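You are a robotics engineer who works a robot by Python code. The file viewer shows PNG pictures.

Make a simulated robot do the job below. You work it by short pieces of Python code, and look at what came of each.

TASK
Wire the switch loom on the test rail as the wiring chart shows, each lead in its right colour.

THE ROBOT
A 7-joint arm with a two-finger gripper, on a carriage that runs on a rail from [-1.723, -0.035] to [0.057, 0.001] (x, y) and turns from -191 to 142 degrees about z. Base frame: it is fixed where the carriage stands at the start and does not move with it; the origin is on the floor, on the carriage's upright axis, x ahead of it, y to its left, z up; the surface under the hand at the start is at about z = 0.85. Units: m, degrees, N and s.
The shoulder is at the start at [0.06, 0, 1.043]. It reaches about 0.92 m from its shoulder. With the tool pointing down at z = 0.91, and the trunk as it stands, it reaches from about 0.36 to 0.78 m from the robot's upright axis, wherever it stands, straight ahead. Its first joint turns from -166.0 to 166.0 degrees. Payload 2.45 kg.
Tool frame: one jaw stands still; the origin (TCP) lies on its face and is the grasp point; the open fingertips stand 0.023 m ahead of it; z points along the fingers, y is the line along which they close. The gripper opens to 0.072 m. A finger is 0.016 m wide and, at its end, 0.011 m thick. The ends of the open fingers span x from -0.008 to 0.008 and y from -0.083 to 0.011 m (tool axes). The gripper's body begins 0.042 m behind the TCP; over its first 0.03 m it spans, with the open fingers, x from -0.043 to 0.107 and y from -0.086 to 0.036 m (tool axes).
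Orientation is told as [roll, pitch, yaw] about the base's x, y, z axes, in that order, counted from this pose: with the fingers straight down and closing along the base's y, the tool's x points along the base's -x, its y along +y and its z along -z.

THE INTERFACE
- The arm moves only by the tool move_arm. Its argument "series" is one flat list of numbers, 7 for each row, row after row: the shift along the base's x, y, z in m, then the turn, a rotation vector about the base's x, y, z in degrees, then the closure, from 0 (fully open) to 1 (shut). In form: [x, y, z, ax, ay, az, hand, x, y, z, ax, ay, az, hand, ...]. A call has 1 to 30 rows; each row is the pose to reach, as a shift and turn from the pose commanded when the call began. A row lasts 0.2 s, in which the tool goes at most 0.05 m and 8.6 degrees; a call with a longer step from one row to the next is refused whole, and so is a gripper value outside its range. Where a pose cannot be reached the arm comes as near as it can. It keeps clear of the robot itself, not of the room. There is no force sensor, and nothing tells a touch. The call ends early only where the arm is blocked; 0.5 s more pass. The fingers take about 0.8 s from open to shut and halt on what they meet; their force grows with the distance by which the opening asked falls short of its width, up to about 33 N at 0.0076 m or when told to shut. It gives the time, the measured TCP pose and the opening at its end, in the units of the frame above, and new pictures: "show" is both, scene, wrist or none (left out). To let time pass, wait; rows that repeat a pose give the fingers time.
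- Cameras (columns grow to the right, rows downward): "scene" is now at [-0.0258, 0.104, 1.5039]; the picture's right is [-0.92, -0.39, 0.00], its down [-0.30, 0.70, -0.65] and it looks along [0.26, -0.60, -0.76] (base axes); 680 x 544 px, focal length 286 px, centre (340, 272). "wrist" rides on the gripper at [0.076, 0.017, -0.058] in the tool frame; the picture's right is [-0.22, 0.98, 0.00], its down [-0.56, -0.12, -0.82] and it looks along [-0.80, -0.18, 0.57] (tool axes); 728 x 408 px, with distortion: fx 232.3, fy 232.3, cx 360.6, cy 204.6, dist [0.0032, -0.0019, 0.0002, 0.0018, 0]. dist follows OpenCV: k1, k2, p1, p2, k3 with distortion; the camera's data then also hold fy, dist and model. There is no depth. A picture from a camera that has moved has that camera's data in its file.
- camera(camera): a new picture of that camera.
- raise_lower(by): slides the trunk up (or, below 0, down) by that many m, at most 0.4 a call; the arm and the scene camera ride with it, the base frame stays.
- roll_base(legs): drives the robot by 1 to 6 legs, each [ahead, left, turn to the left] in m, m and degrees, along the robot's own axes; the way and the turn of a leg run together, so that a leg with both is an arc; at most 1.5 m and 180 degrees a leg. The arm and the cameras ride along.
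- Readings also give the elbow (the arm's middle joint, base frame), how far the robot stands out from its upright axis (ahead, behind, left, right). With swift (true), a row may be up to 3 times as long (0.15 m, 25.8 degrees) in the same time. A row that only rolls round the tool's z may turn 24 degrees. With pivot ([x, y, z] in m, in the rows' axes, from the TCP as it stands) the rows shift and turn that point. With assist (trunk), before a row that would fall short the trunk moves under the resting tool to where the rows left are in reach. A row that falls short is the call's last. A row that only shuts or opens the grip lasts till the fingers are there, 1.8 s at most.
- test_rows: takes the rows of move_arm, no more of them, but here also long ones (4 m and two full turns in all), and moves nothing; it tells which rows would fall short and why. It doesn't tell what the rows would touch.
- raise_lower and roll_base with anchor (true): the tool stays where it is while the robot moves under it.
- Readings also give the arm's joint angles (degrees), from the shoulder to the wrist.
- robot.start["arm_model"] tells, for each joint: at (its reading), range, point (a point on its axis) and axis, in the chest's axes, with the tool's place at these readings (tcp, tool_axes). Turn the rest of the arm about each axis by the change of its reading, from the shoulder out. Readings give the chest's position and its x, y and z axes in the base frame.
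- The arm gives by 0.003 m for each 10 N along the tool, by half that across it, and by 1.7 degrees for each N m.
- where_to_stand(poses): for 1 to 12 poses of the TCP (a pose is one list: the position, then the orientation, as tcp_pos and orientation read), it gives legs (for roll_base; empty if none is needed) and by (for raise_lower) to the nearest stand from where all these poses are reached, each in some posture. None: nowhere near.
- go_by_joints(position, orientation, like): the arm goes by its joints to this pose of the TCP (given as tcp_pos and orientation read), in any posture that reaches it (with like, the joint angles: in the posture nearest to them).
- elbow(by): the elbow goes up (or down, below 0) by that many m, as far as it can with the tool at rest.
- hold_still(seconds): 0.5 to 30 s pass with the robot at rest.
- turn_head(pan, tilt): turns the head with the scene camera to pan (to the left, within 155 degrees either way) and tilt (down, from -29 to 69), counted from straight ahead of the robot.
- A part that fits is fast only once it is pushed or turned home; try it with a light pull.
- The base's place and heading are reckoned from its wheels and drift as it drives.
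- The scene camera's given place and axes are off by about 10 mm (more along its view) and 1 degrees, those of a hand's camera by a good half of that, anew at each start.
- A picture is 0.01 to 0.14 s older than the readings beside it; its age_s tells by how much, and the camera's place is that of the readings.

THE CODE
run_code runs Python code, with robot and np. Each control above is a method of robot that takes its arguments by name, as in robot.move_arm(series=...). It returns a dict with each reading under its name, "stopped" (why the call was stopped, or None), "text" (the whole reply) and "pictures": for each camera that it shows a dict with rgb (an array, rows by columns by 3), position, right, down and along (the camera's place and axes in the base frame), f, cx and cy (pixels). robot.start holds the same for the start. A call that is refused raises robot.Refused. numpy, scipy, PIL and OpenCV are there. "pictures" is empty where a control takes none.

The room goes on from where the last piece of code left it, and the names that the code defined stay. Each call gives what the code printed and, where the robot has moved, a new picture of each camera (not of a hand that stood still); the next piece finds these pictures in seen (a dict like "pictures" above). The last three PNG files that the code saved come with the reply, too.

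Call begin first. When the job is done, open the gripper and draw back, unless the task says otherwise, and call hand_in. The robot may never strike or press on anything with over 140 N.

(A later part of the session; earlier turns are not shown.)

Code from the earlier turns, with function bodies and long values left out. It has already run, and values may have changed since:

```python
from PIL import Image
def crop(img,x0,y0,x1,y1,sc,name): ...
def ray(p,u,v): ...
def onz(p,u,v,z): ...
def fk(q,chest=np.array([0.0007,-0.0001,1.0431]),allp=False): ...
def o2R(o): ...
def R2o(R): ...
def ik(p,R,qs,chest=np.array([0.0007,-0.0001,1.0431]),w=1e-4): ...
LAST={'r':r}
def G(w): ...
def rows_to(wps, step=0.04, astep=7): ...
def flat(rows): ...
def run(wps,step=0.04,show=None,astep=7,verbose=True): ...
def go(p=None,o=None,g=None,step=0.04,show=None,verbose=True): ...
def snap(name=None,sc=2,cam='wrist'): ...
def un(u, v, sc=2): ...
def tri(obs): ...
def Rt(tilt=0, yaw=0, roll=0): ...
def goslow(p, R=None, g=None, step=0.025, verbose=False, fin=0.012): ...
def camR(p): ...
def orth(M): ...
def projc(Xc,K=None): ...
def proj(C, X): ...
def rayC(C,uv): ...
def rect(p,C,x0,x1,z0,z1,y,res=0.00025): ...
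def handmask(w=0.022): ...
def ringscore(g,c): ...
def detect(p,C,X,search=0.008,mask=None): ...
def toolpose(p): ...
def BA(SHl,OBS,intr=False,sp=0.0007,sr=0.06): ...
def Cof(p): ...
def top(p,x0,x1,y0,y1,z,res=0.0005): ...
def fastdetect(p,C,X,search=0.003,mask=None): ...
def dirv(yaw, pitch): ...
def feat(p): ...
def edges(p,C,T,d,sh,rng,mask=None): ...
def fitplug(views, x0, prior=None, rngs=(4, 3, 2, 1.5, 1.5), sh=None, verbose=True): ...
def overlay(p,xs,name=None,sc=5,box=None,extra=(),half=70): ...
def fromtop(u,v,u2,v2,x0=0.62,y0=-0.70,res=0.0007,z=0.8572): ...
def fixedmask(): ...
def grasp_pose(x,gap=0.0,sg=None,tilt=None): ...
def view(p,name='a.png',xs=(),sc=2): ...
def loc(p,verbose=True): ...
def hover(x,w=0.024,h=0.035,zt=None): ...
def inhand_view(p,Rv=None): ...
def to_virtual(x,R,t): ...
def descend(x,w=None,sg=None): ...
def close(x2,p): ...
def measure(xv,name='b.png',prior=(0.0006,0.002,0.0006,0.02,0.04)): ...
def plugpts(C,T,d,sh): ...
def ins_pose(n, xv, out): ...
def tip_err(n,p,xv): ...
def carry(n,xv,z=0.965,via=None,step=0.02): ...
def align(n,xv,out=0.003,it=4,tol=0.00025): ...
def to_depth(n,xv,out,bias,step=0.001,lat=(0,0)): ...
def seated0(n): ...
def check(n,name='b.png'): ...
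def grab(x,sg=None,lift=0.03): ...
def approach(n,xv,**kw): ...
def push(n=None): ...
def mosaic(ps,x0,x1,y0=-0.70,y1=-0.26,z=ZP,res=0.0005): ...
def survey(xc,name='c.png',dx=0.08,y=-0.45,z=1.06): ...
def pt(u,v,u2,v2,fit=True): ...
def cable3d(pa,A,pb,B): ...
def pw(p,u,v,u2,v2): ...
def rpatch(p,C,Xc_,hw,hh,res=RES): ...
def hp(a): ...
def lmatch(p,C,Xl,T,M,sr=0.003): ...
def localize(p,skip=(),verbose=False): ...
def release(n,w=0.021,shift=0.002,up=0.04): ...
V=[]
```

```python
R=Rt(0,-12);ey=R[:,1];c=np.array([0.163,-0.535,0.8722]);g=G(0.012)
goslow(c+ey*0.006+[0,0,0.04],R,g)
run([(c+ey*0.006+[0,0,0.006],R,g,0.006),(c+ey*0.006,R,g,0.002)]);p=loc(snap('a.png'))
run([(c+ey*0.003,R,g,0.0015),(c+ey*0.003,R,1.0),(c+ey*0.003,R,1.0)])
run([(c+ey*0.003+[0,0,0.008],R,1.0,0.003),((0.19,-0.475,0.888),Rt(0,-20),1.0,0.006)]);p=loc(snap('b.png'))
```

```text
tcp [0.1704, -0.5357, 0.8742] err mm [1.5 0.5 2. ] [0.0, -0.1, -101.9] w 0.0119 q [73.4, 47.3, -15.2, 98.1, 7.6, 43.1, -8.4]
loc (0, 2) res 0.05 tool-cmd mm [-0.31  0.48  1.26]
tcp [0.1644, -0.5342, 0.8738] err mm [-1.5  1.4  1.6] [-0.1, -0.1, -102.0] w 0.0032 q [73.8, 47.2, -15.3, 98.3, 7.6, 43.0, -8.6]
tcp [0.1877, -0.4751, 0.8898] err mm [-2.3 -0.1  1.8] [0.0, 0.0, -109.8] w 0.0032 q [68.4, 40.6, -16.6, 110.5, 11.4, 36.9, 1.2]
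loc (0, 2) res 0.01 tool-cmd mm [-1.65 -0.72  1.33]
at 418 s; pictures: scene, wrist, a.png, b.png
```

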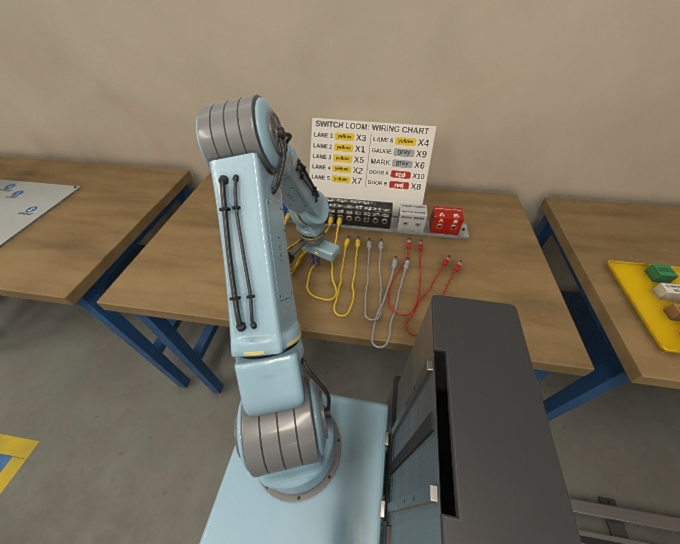

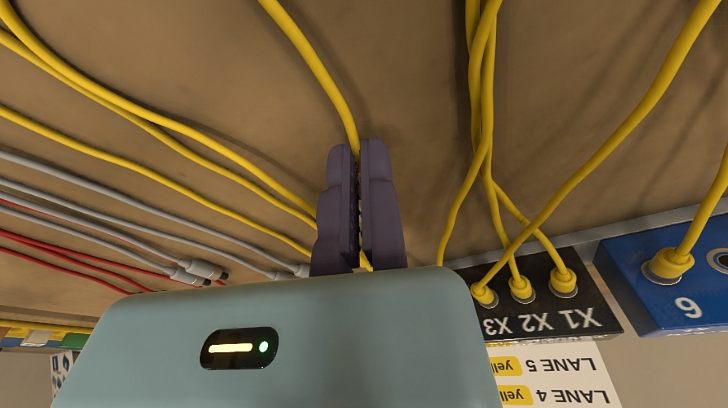

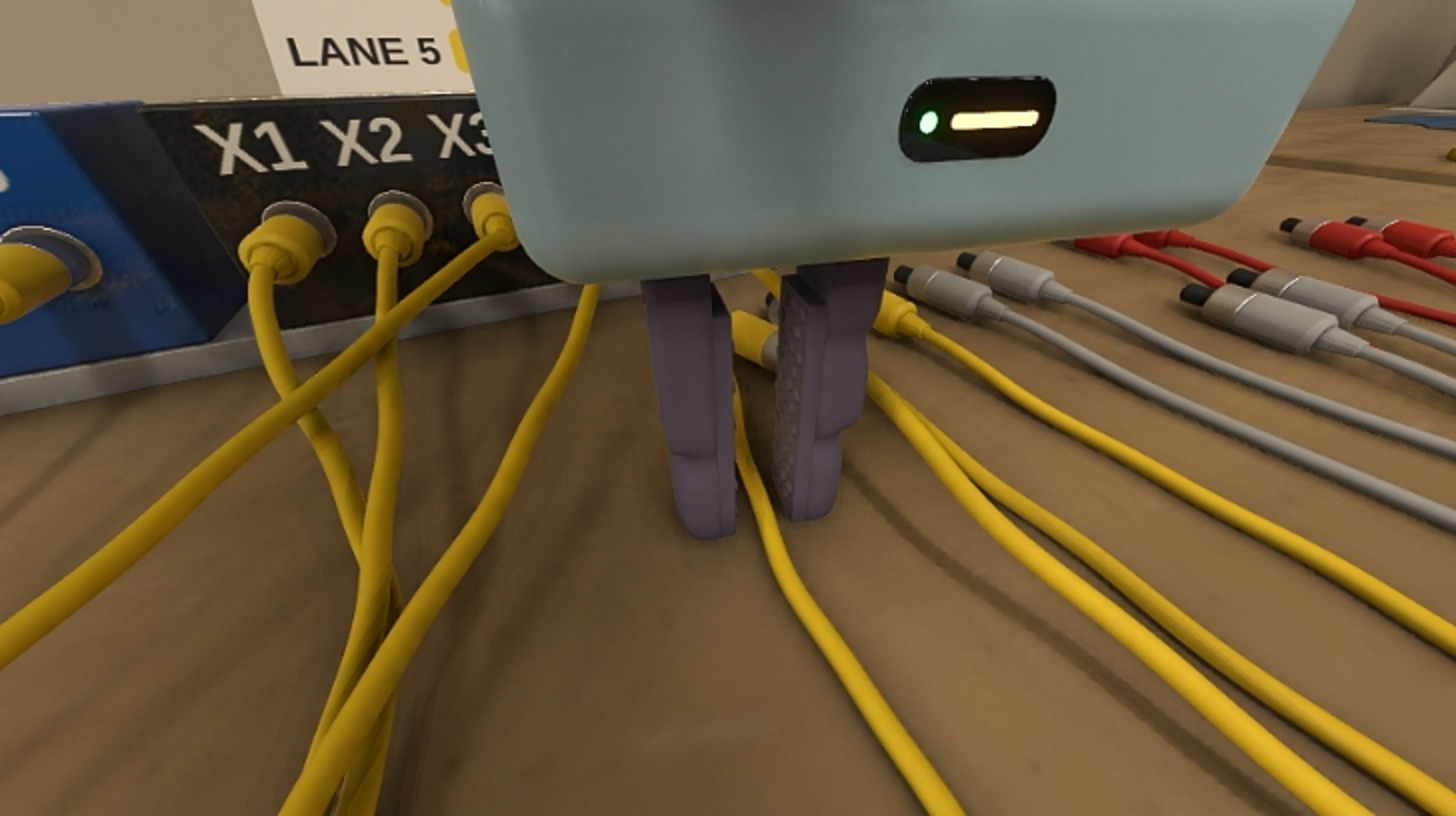

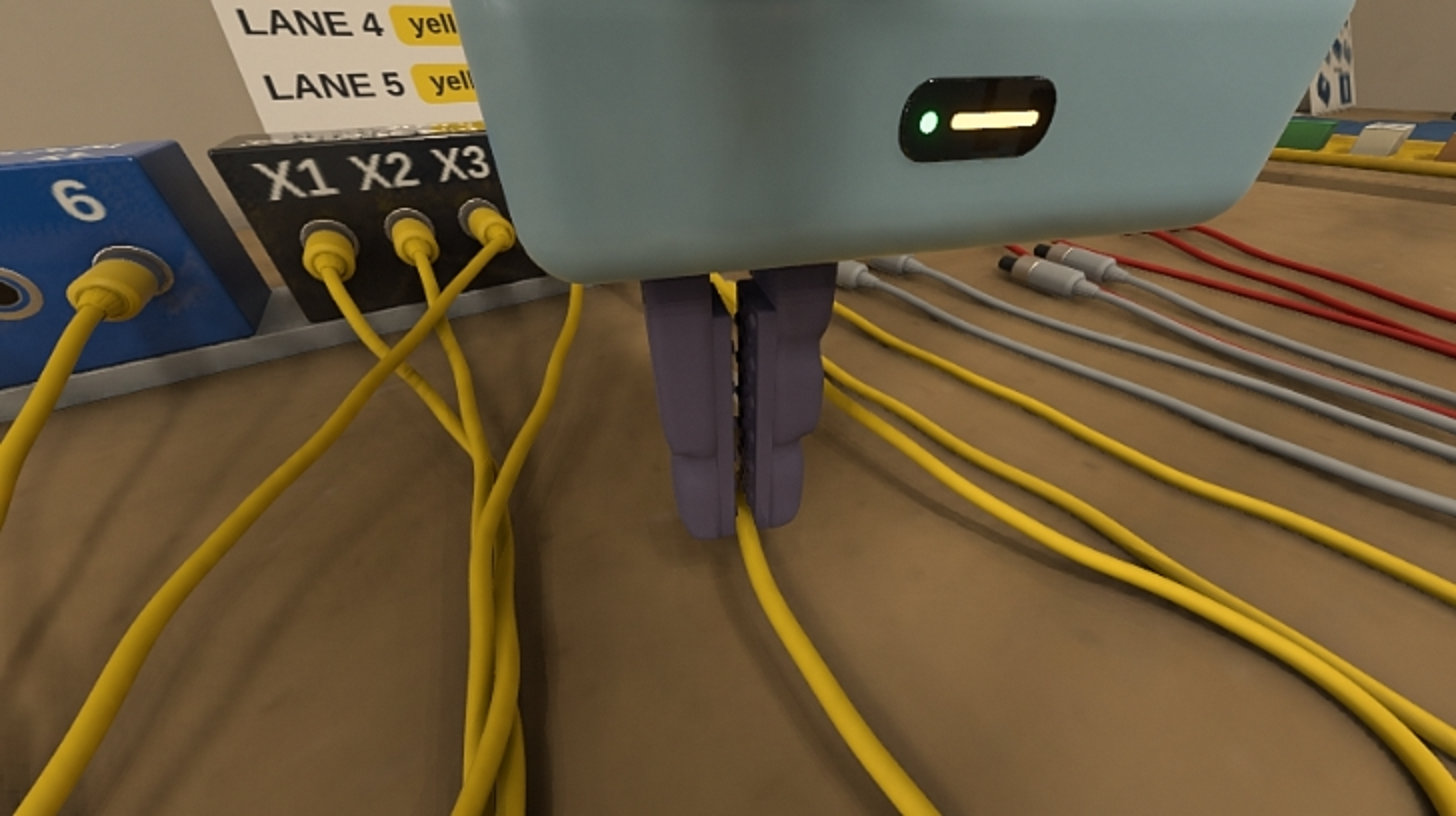

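```python
run([((0.195,-0.44,0.905),Rt(0,-20),1.0,0.006),((0.195,-0.44,0.93),Rt(0,10),1.0,0.006)]);p=loc(snap('b.png'))
r=robot.camera(camera='scene');crop(r['pictures']['scene']['rgb'],260,190,420,340,6,'c.png')
```

```text
tcp [0.194, -0.4402, 0.9308] err mm [-1.  -0.2  0.8] [0.1, 0.1, -79.8] w 0.0032 q [71.0, 32.3, -10.6, 116.6, 1.1, 37.2, -18.7]
loc (0, 0) res 0.0 tool-cmd mm [-1.37  0.1   0.87]
at 422 s; pictures: scene, wrist, b.png, c.png
```

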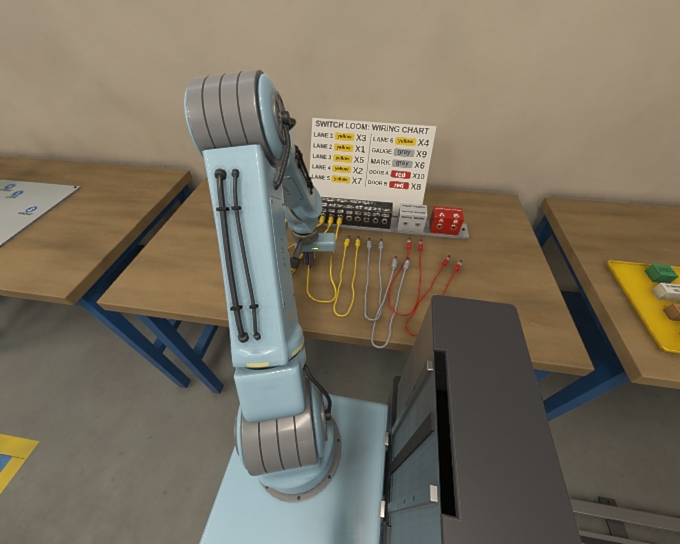

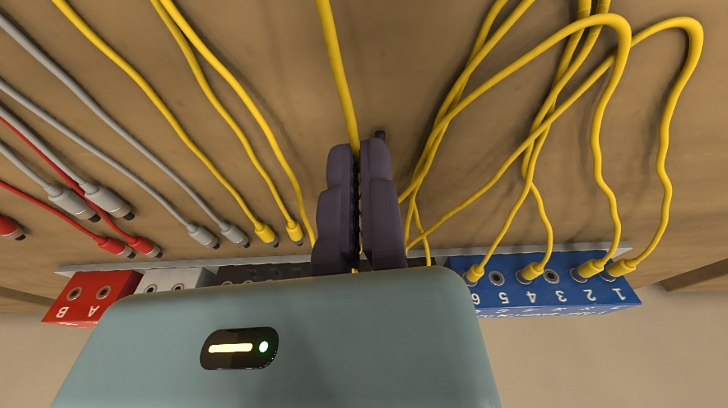

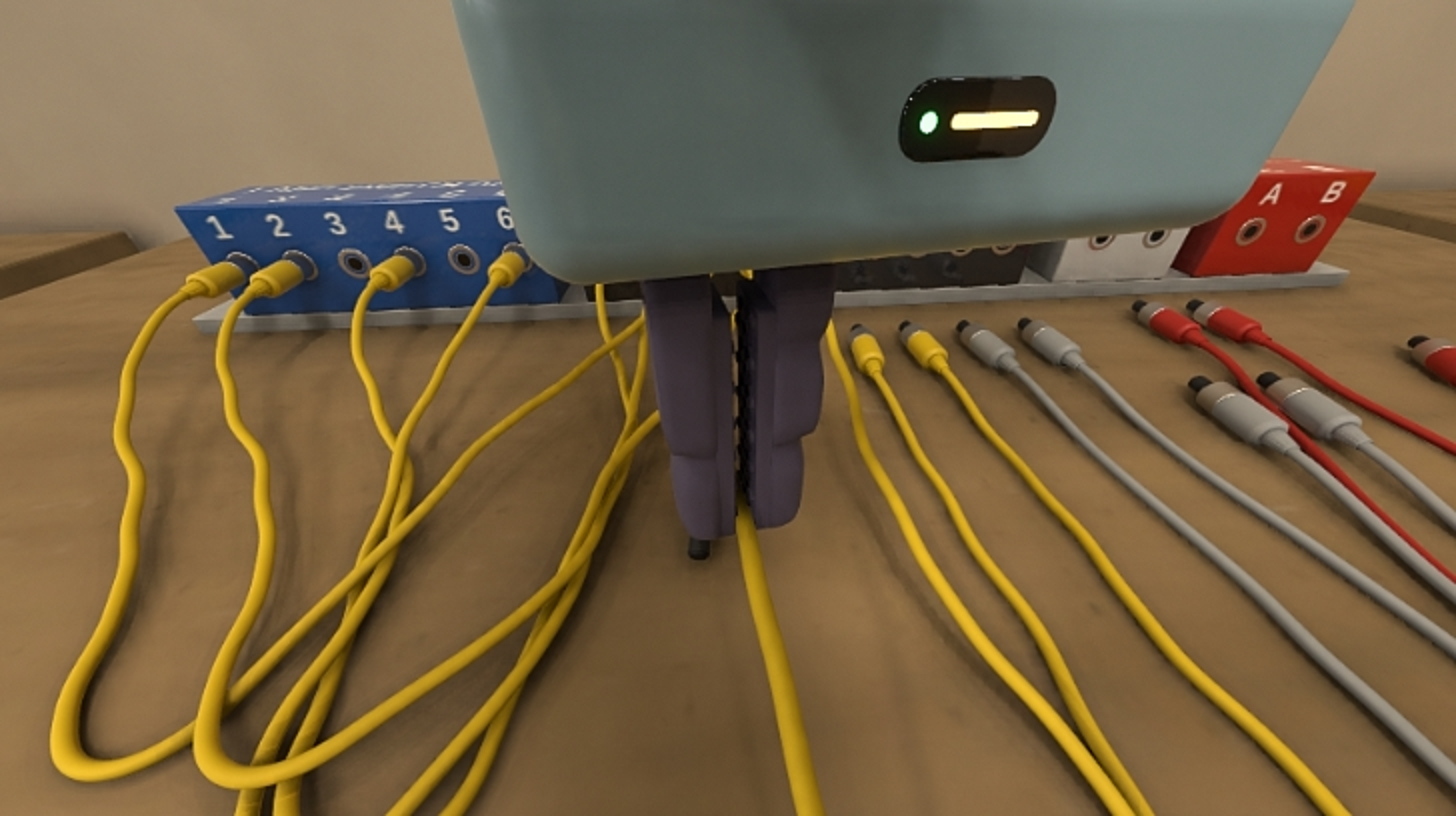

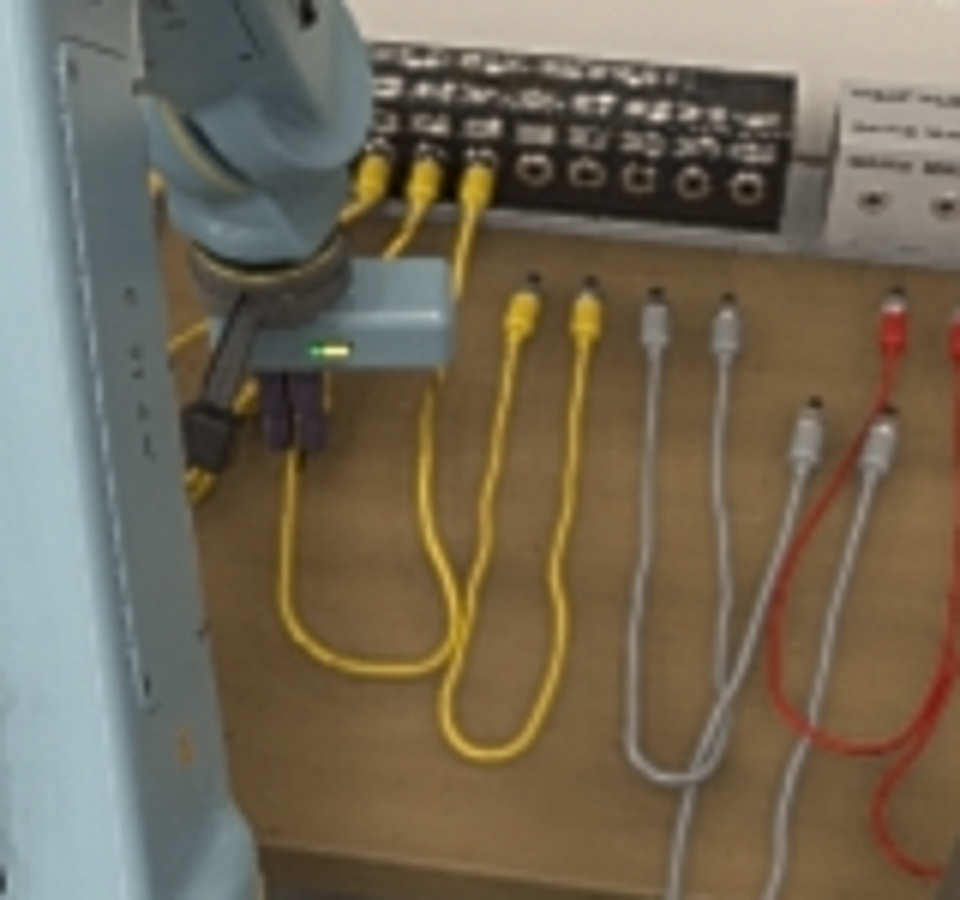

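```python
C=Cof(p);d=rayC(C,[un(699,553)])[0];print(C[1]+d*(0.851-C[1][2])/d[2])
run([((0.195,-0.44,0.95),Rt(0,10),1.0,0.005),((0.18,-0.475,0.95),Rt(0,0),1.0,0.005)]);robot.hold_still(seconds=0.7);p=snap('a.png')
run([((0.18,-0.47,0.925),Rt(0,0),1.0,0.004),((0.18,-0.43,0.905),Rt(0,0),1.0,0.004),((0.18,-0.405,0.88),Rt(0,0),1.0,0.004)]);p=snap('b.png')
r=robot.camera(camera='scene');crop(r['pictures']['scene']['rgb'],260,190,420,340,6,'c.png')
```

```text
[ 0.205652  -0.4688352  0.851    ]
tcp [0.177, -0.4755, 0.9506] err mm [-3.  -0.5  0.6] [0.1, -0.2, -90.0] w 0.0032 q [71.4, 33.3, -14.1, 109.6, 1.0, 44.5, -14.7]
tcp [0.1801, -0.4053, 0.8805] err mm [ 0.1 -0.3  0.5] [0.1, -0.2, -90.0] w 0.0032 q [72.4, 35.6, -9.9, 125.1, 11.0, 23.4, -12.3]
at 431 s; pictures: scene, wrist, a.png, b.png, c.png
```

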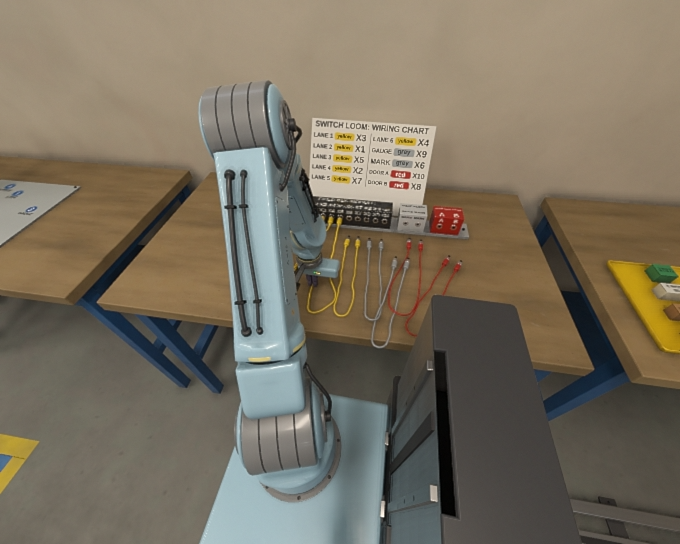

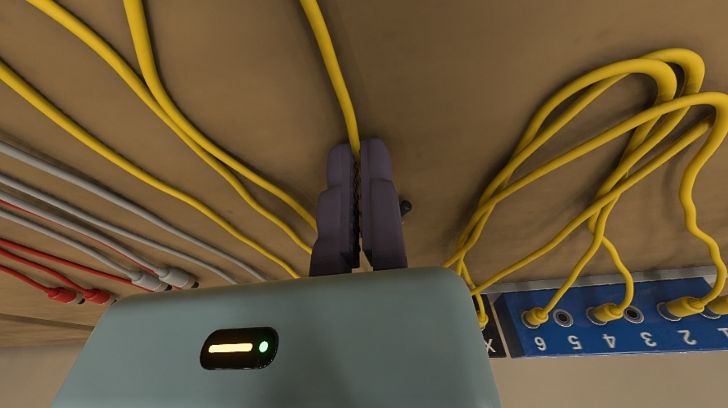

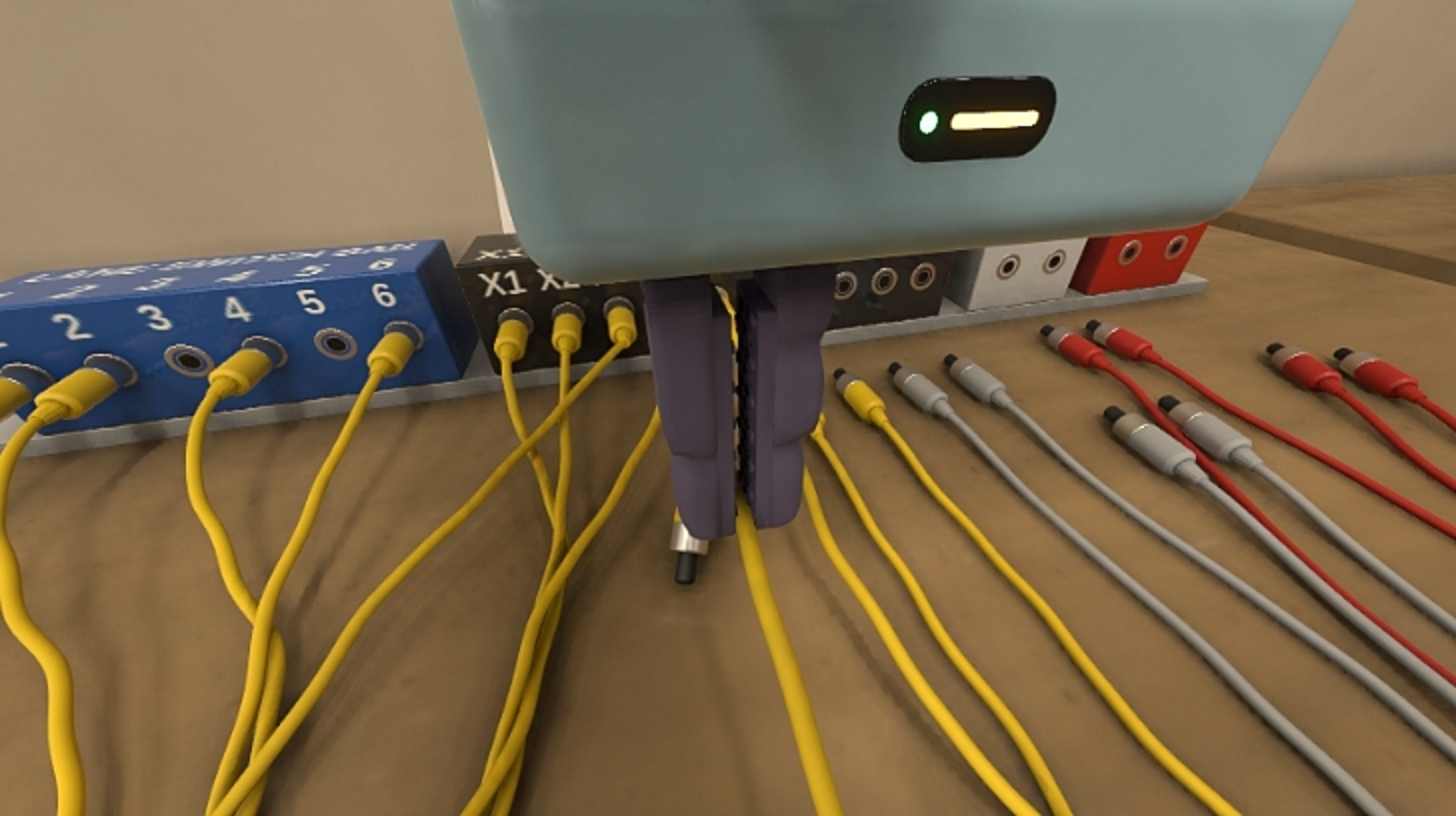

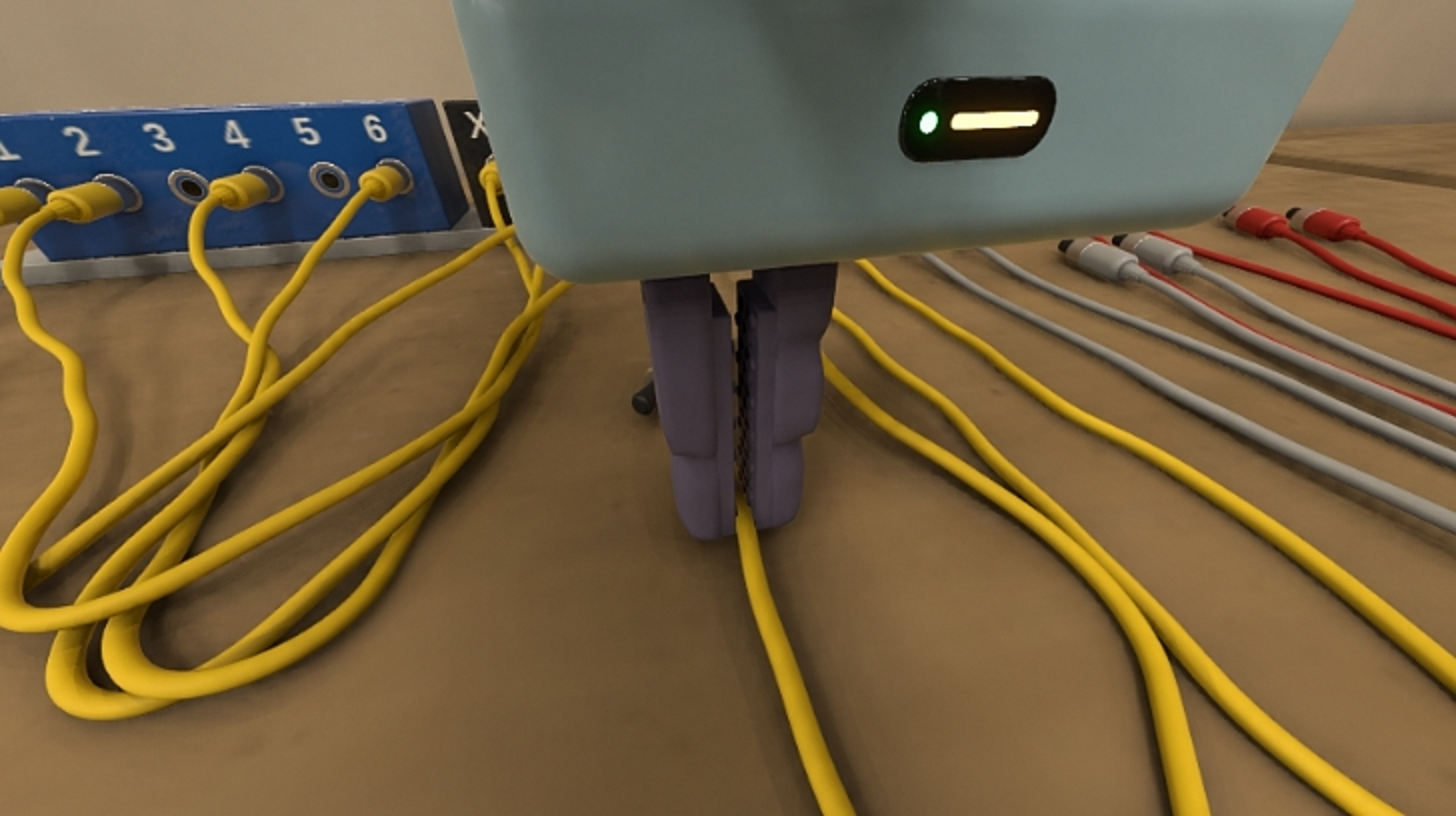

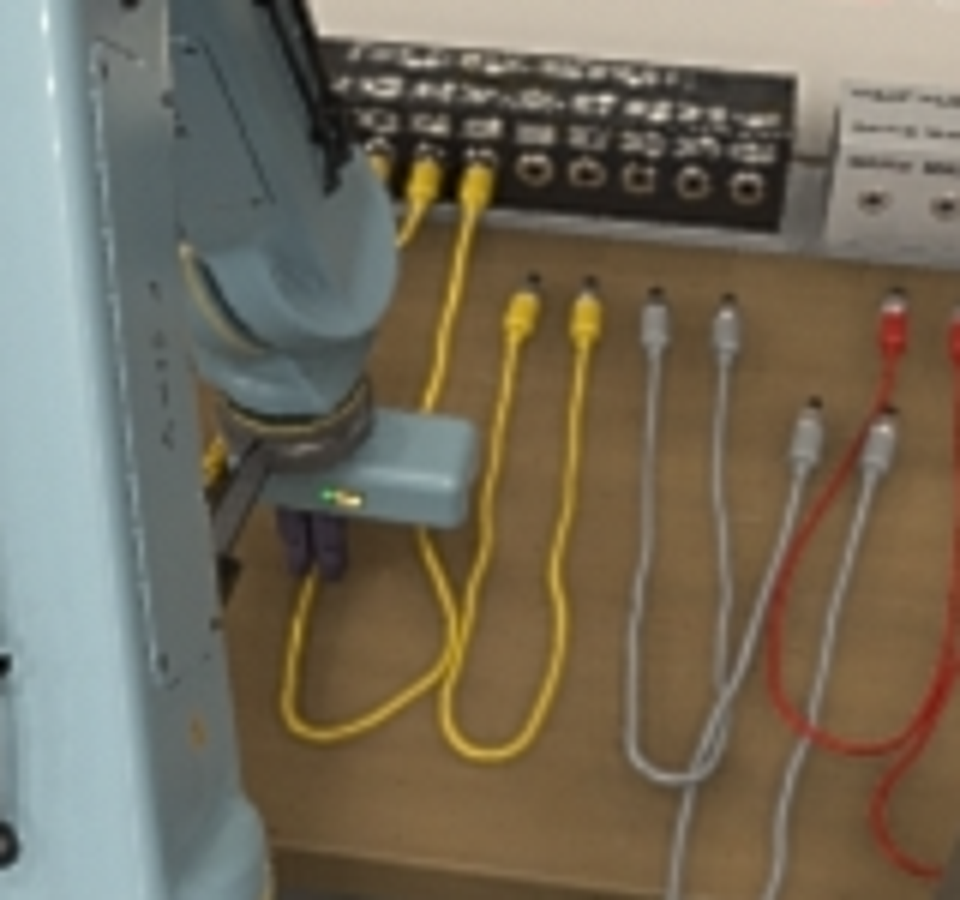

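```python
R=Rt(0,0);c=np.array([0.18,-0.405,0.875])
run([(c,R,1.0,0.002),(c,R,G(0.012)),(c+[0.003,0,0],R,G(0.012)),(c+[0.003,0,0.05],R,G(0.012),0.008)])
V=[]
for p_,R_,nm in [((0.16,-0.50,0.96),Rt(-15,0),'a.png'),((0.25,-0.50,0.96),Rt(-15,0),'b.png')]:
    goslow(p_,R_,G(0.021));V.append(loc(snap(nm)));
```

```text
tcp [0.1828, -0.4042, 0.9251] err mm [-0.2  0.8  0.1] [0.1, -0.2, -90.0] w 0.0117 q [69.3, 29.7, -13.3, 124.2, 6.6, 31.5, -11.9]
loc (1, 4) res 0.03 tool-cmd mm [-1.08 -0.    0.62]
loc (1, 4) res 0.06 tool-cmd mm [-0.45  0.76 -0.1 ]
at 438 s; pictures: scene, wrist, a.png, b.png
```

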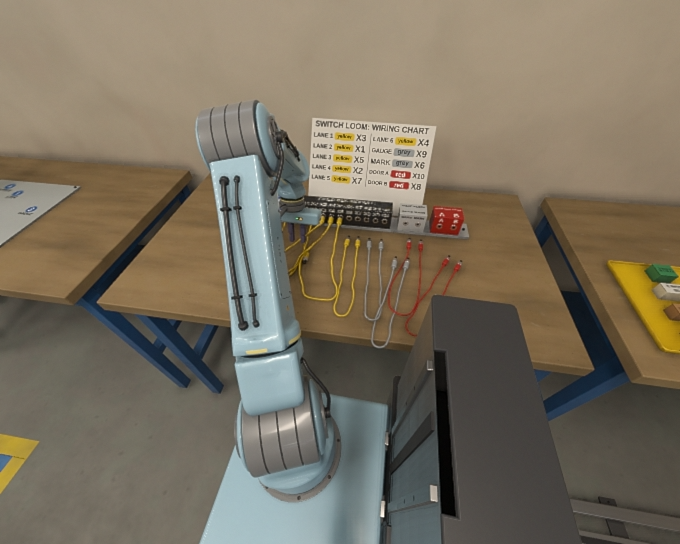

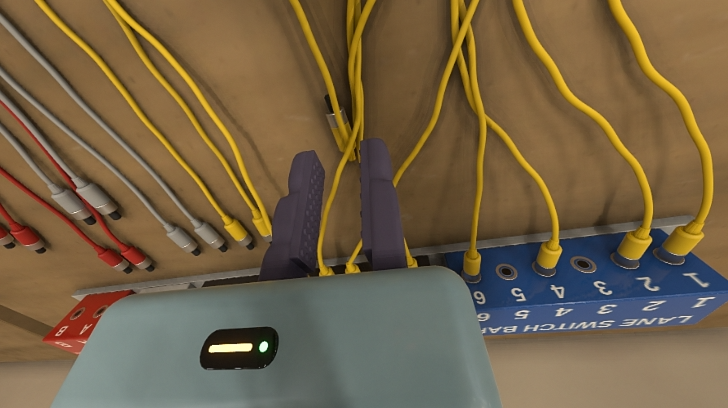

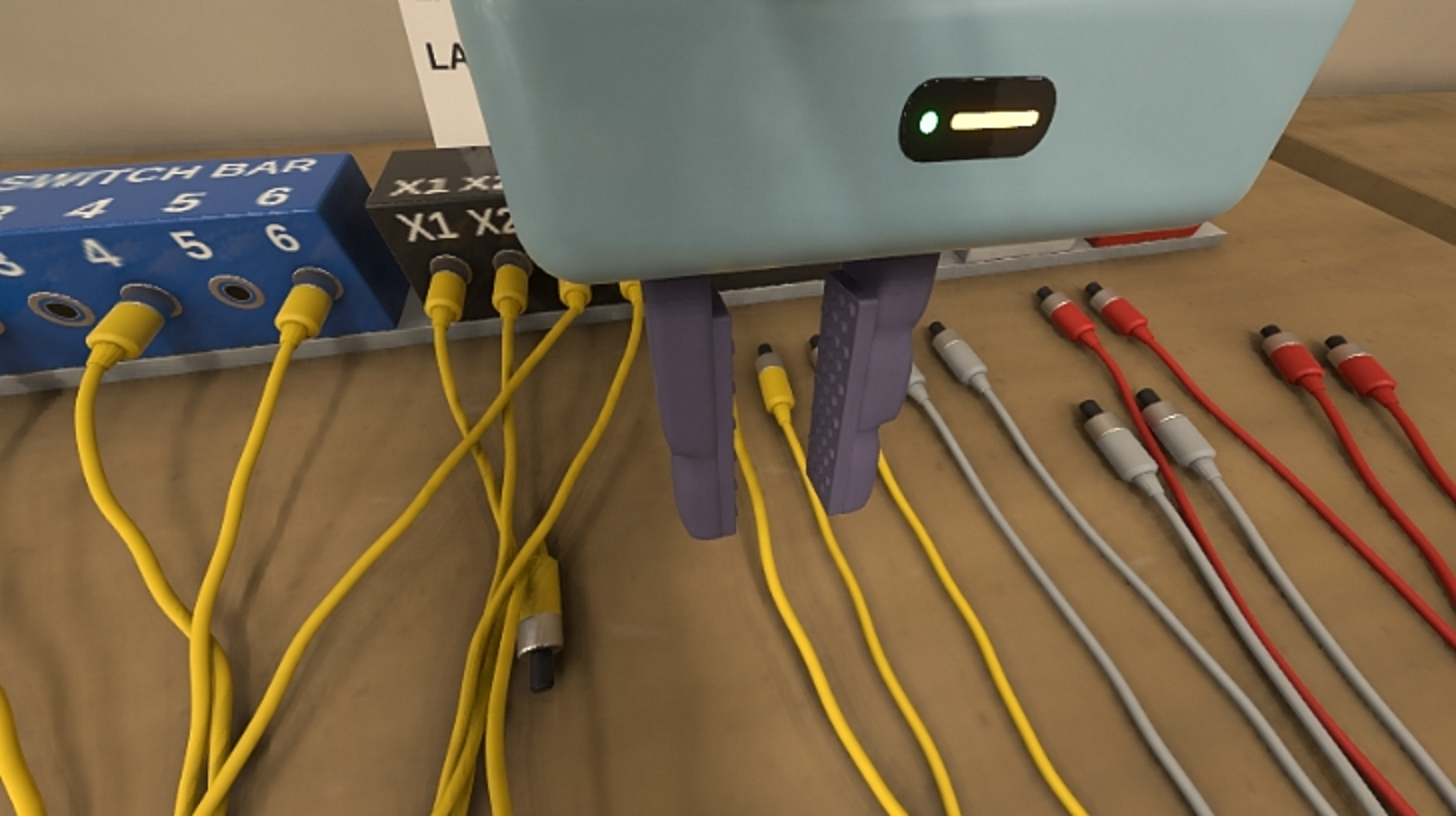

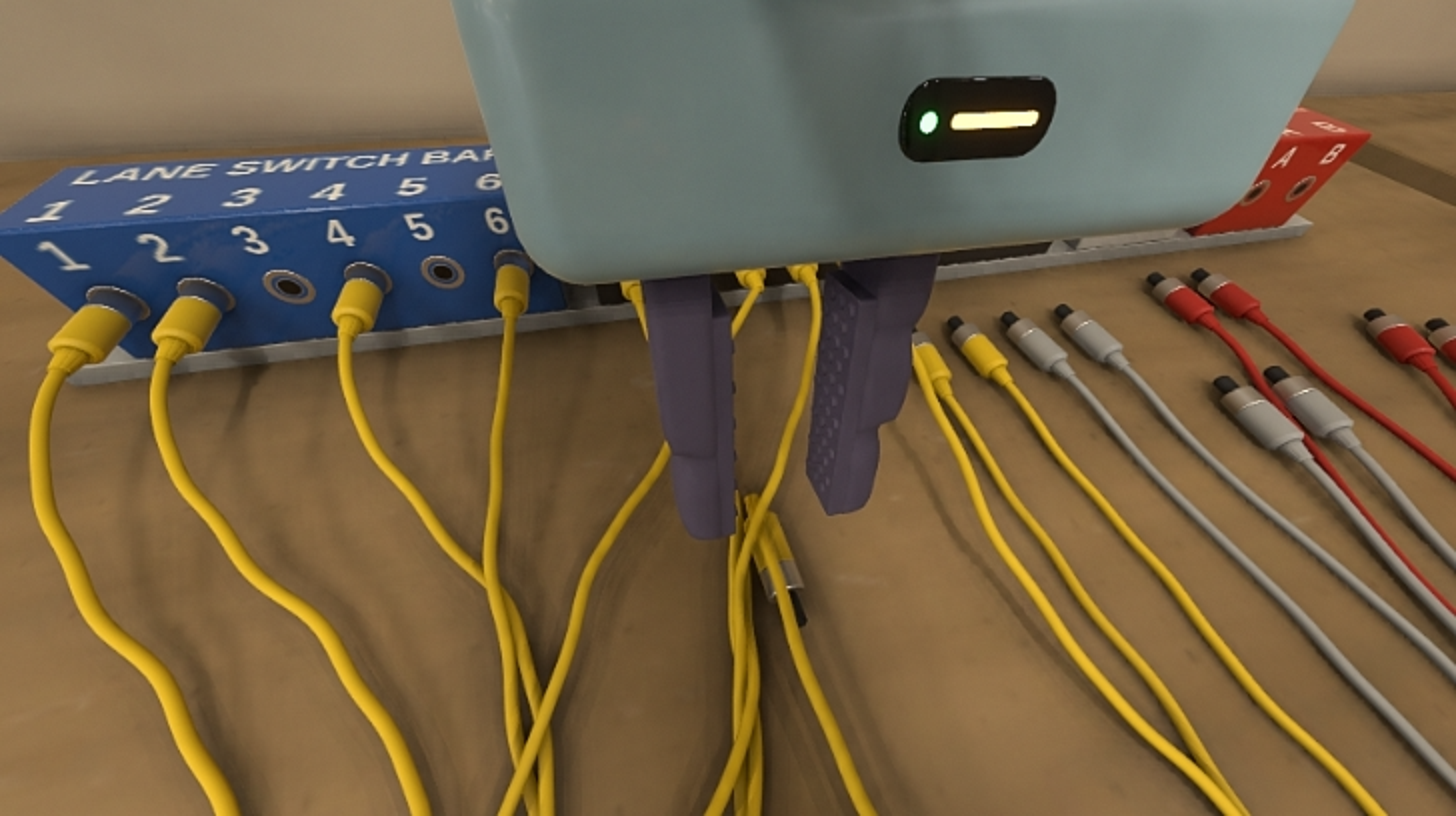

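```python
print(cable3d(V[0],[(512,610),(503,660),(497,710),(495,760),(500,810)],V[1],[(755,520),(772,555),(786,610),(800,655),(825,710),(850,765),(870,812)]).round(4))
xr=pw(V[0],541,685,540,565)
xr=fitplug(V,xr,prior=[.004,.004,.002,.15,.1],rngs=(3,2,1.5))
goslow((0.19,-0.44,0.94),Rt(-10,0),G(0.012));p=loc(snap('a.png'));V.append(p)
Image.fromarray(top(p,0.32,0.06,-0.56,-0.33,0.853,0.00025)).save('b.png')
```

```text
[[ 2.303e-01 -5.034e-01  8.736e-01  0.000e+00]
 [ 2.310e-01 -4.878e-01  8.761e-01  1.000e-04]
 [ 2.312e-01 -4.743e-01  8.774e-01  1.000e-04]
 [ 2.302e-01 -4.621e-01  8.786e-01  1.000e-04]
 [ 2.281e-01 -4.511e-01  8.781e-01  0.000e+00]]
plug tip [ 0.2244 -0.4807  0.8565] yaw,pitch [-175.7   -0.3] n 63 med px 0.16
plug tip [ 0.2244 -0.4806  0.8565] yaw,pitch [-175.7   -0. ] n 124 med px 0.17
loc (1, 2) res 0.05 tool-cmd mm [-1.74  0.59  0.27]
at 440 s; pictures: scene, wrist, a.png, b.png
```

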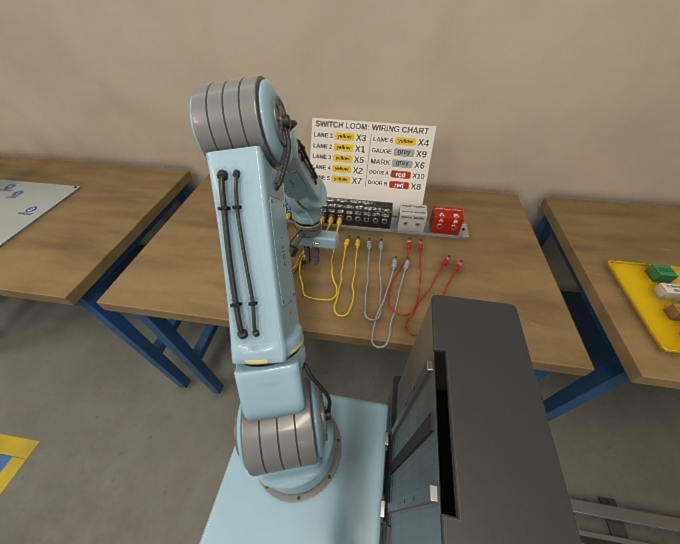

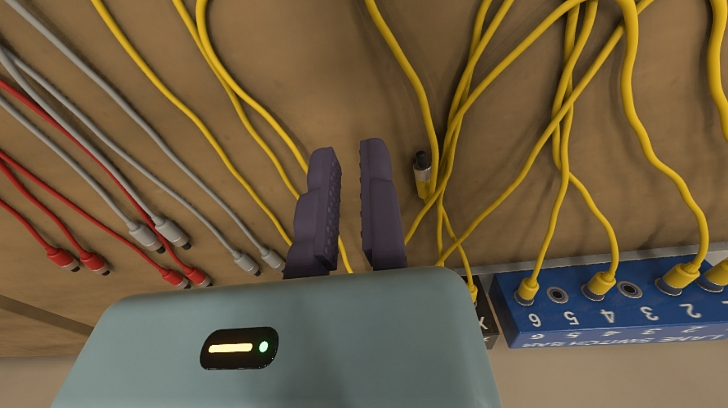

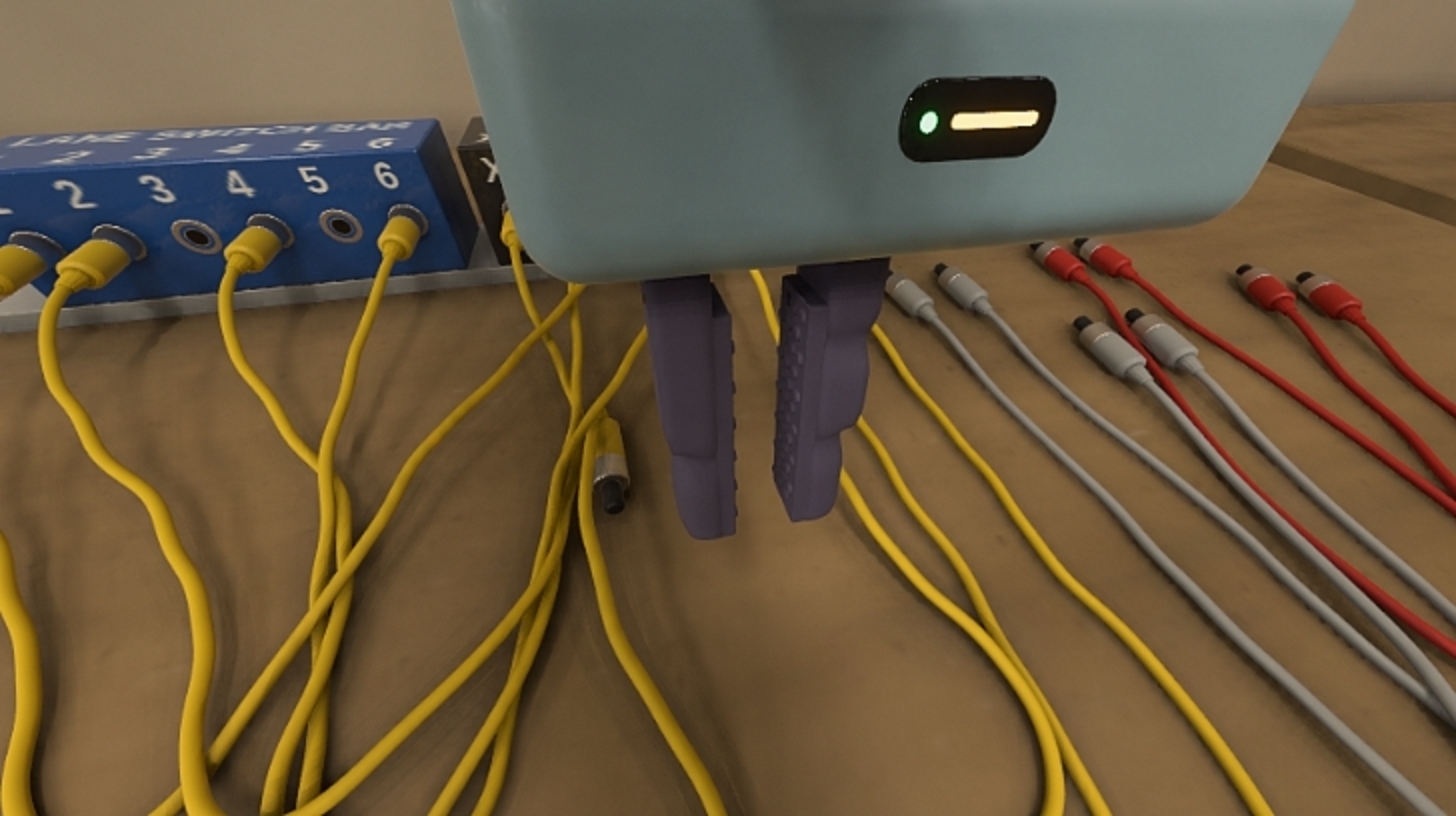

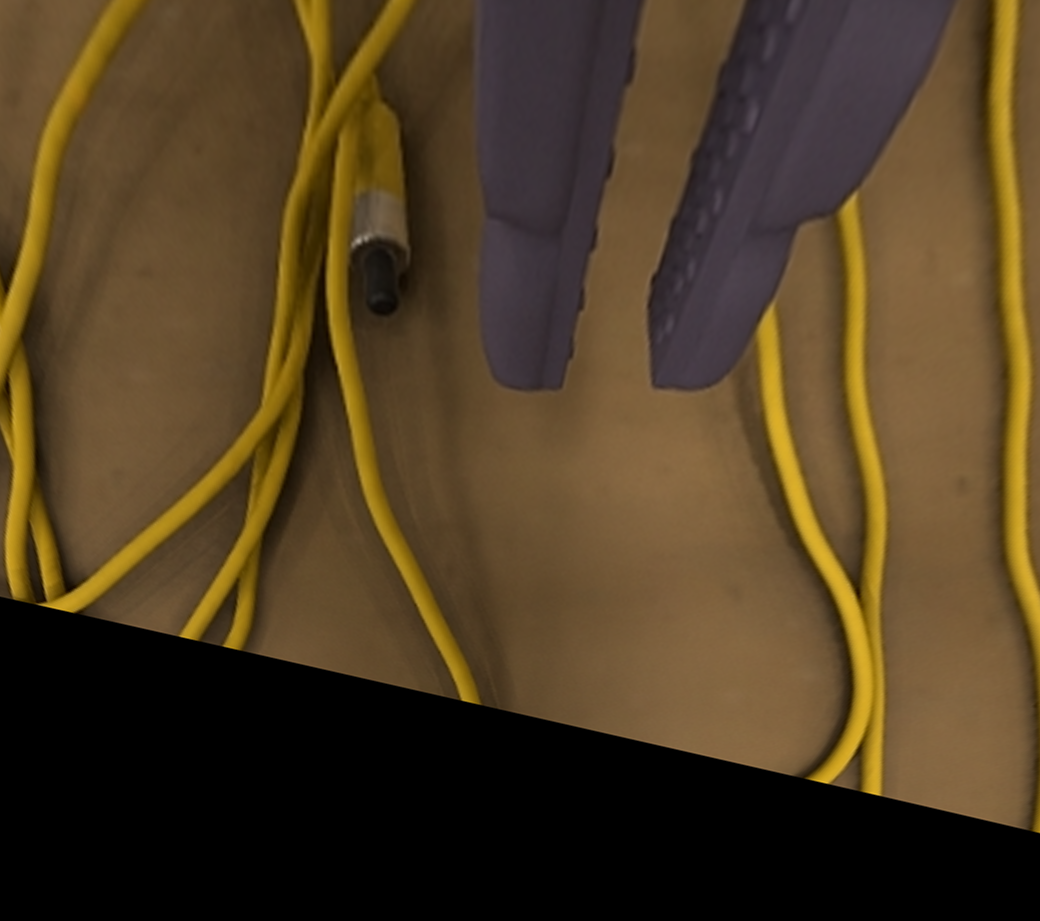

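```python
R=Rt(0,3);ey=R[:,1];c=np.array([0.2305,-0.464,0.8965]);g=G(0.012)
goslow(c+ey*0.006+[0,0,0.03],R,g)
run([(c+ey*0.006,R,g,0.004)]);p=loc(snap('a.png'))
run([(c+ey*0.003,R,g,0.0015),(c+ey*0.003,R,1.0),(c+ey*0.003,R,1.0)])
if LAST['r']['grip_width']>0.002:
    run([((0.19,-0.435,0.897),Rt(0,-5),1.0,0.006),((0.18,-0.44,0.94),Rt(-10,0),1.0,0.006),((0.17,-0.50,1.0),Rt(-45,0),1.0,0.008)],astep=4);robot.hold_still(seconds=1.0);p=loc(snap('b.png'))
    r=robot.camera(camera='scene');crop(r['pictures']['scene']['rgb'],260,170,420,340,6,'c.png')
```

```text
tcp [0.2345, -0.4636, 0.8967] err mm [-2.   0.1  0.2] [0.1, -0.2, -87.1] w 0.0116 q [66.3, 38.8, -11.6, 111.0, 4.8, 36.3, -9.6]
loc (2, 3) res 0.1 tool-cmd mm [-1.3   0.15  1.01]
tcp [0.2336, -0.4639, 0.8969] err mm [ 0.1 -0.1  0.4] [0.1, -0.1, -87.2] w 0.0028 q [66.7, 38.9, -11.5, 111.1, 4.9, 36.1, -10.0]
tcp [0.1702, -0.4995, 1.0002] err mm [0.2 0.5 0.2] [-0.1, 44.9, -90.1] w 0.0028 q [79.8, 50.8, -9.0, 72.1, -37.8, 128.5, -46.0]
loc (0, 3) res 0.06 tool-cmd mm [-0.86 -0.42  0.79]
at 452 s; pictures: scene, wrist, a.png, b.png, c.png
```

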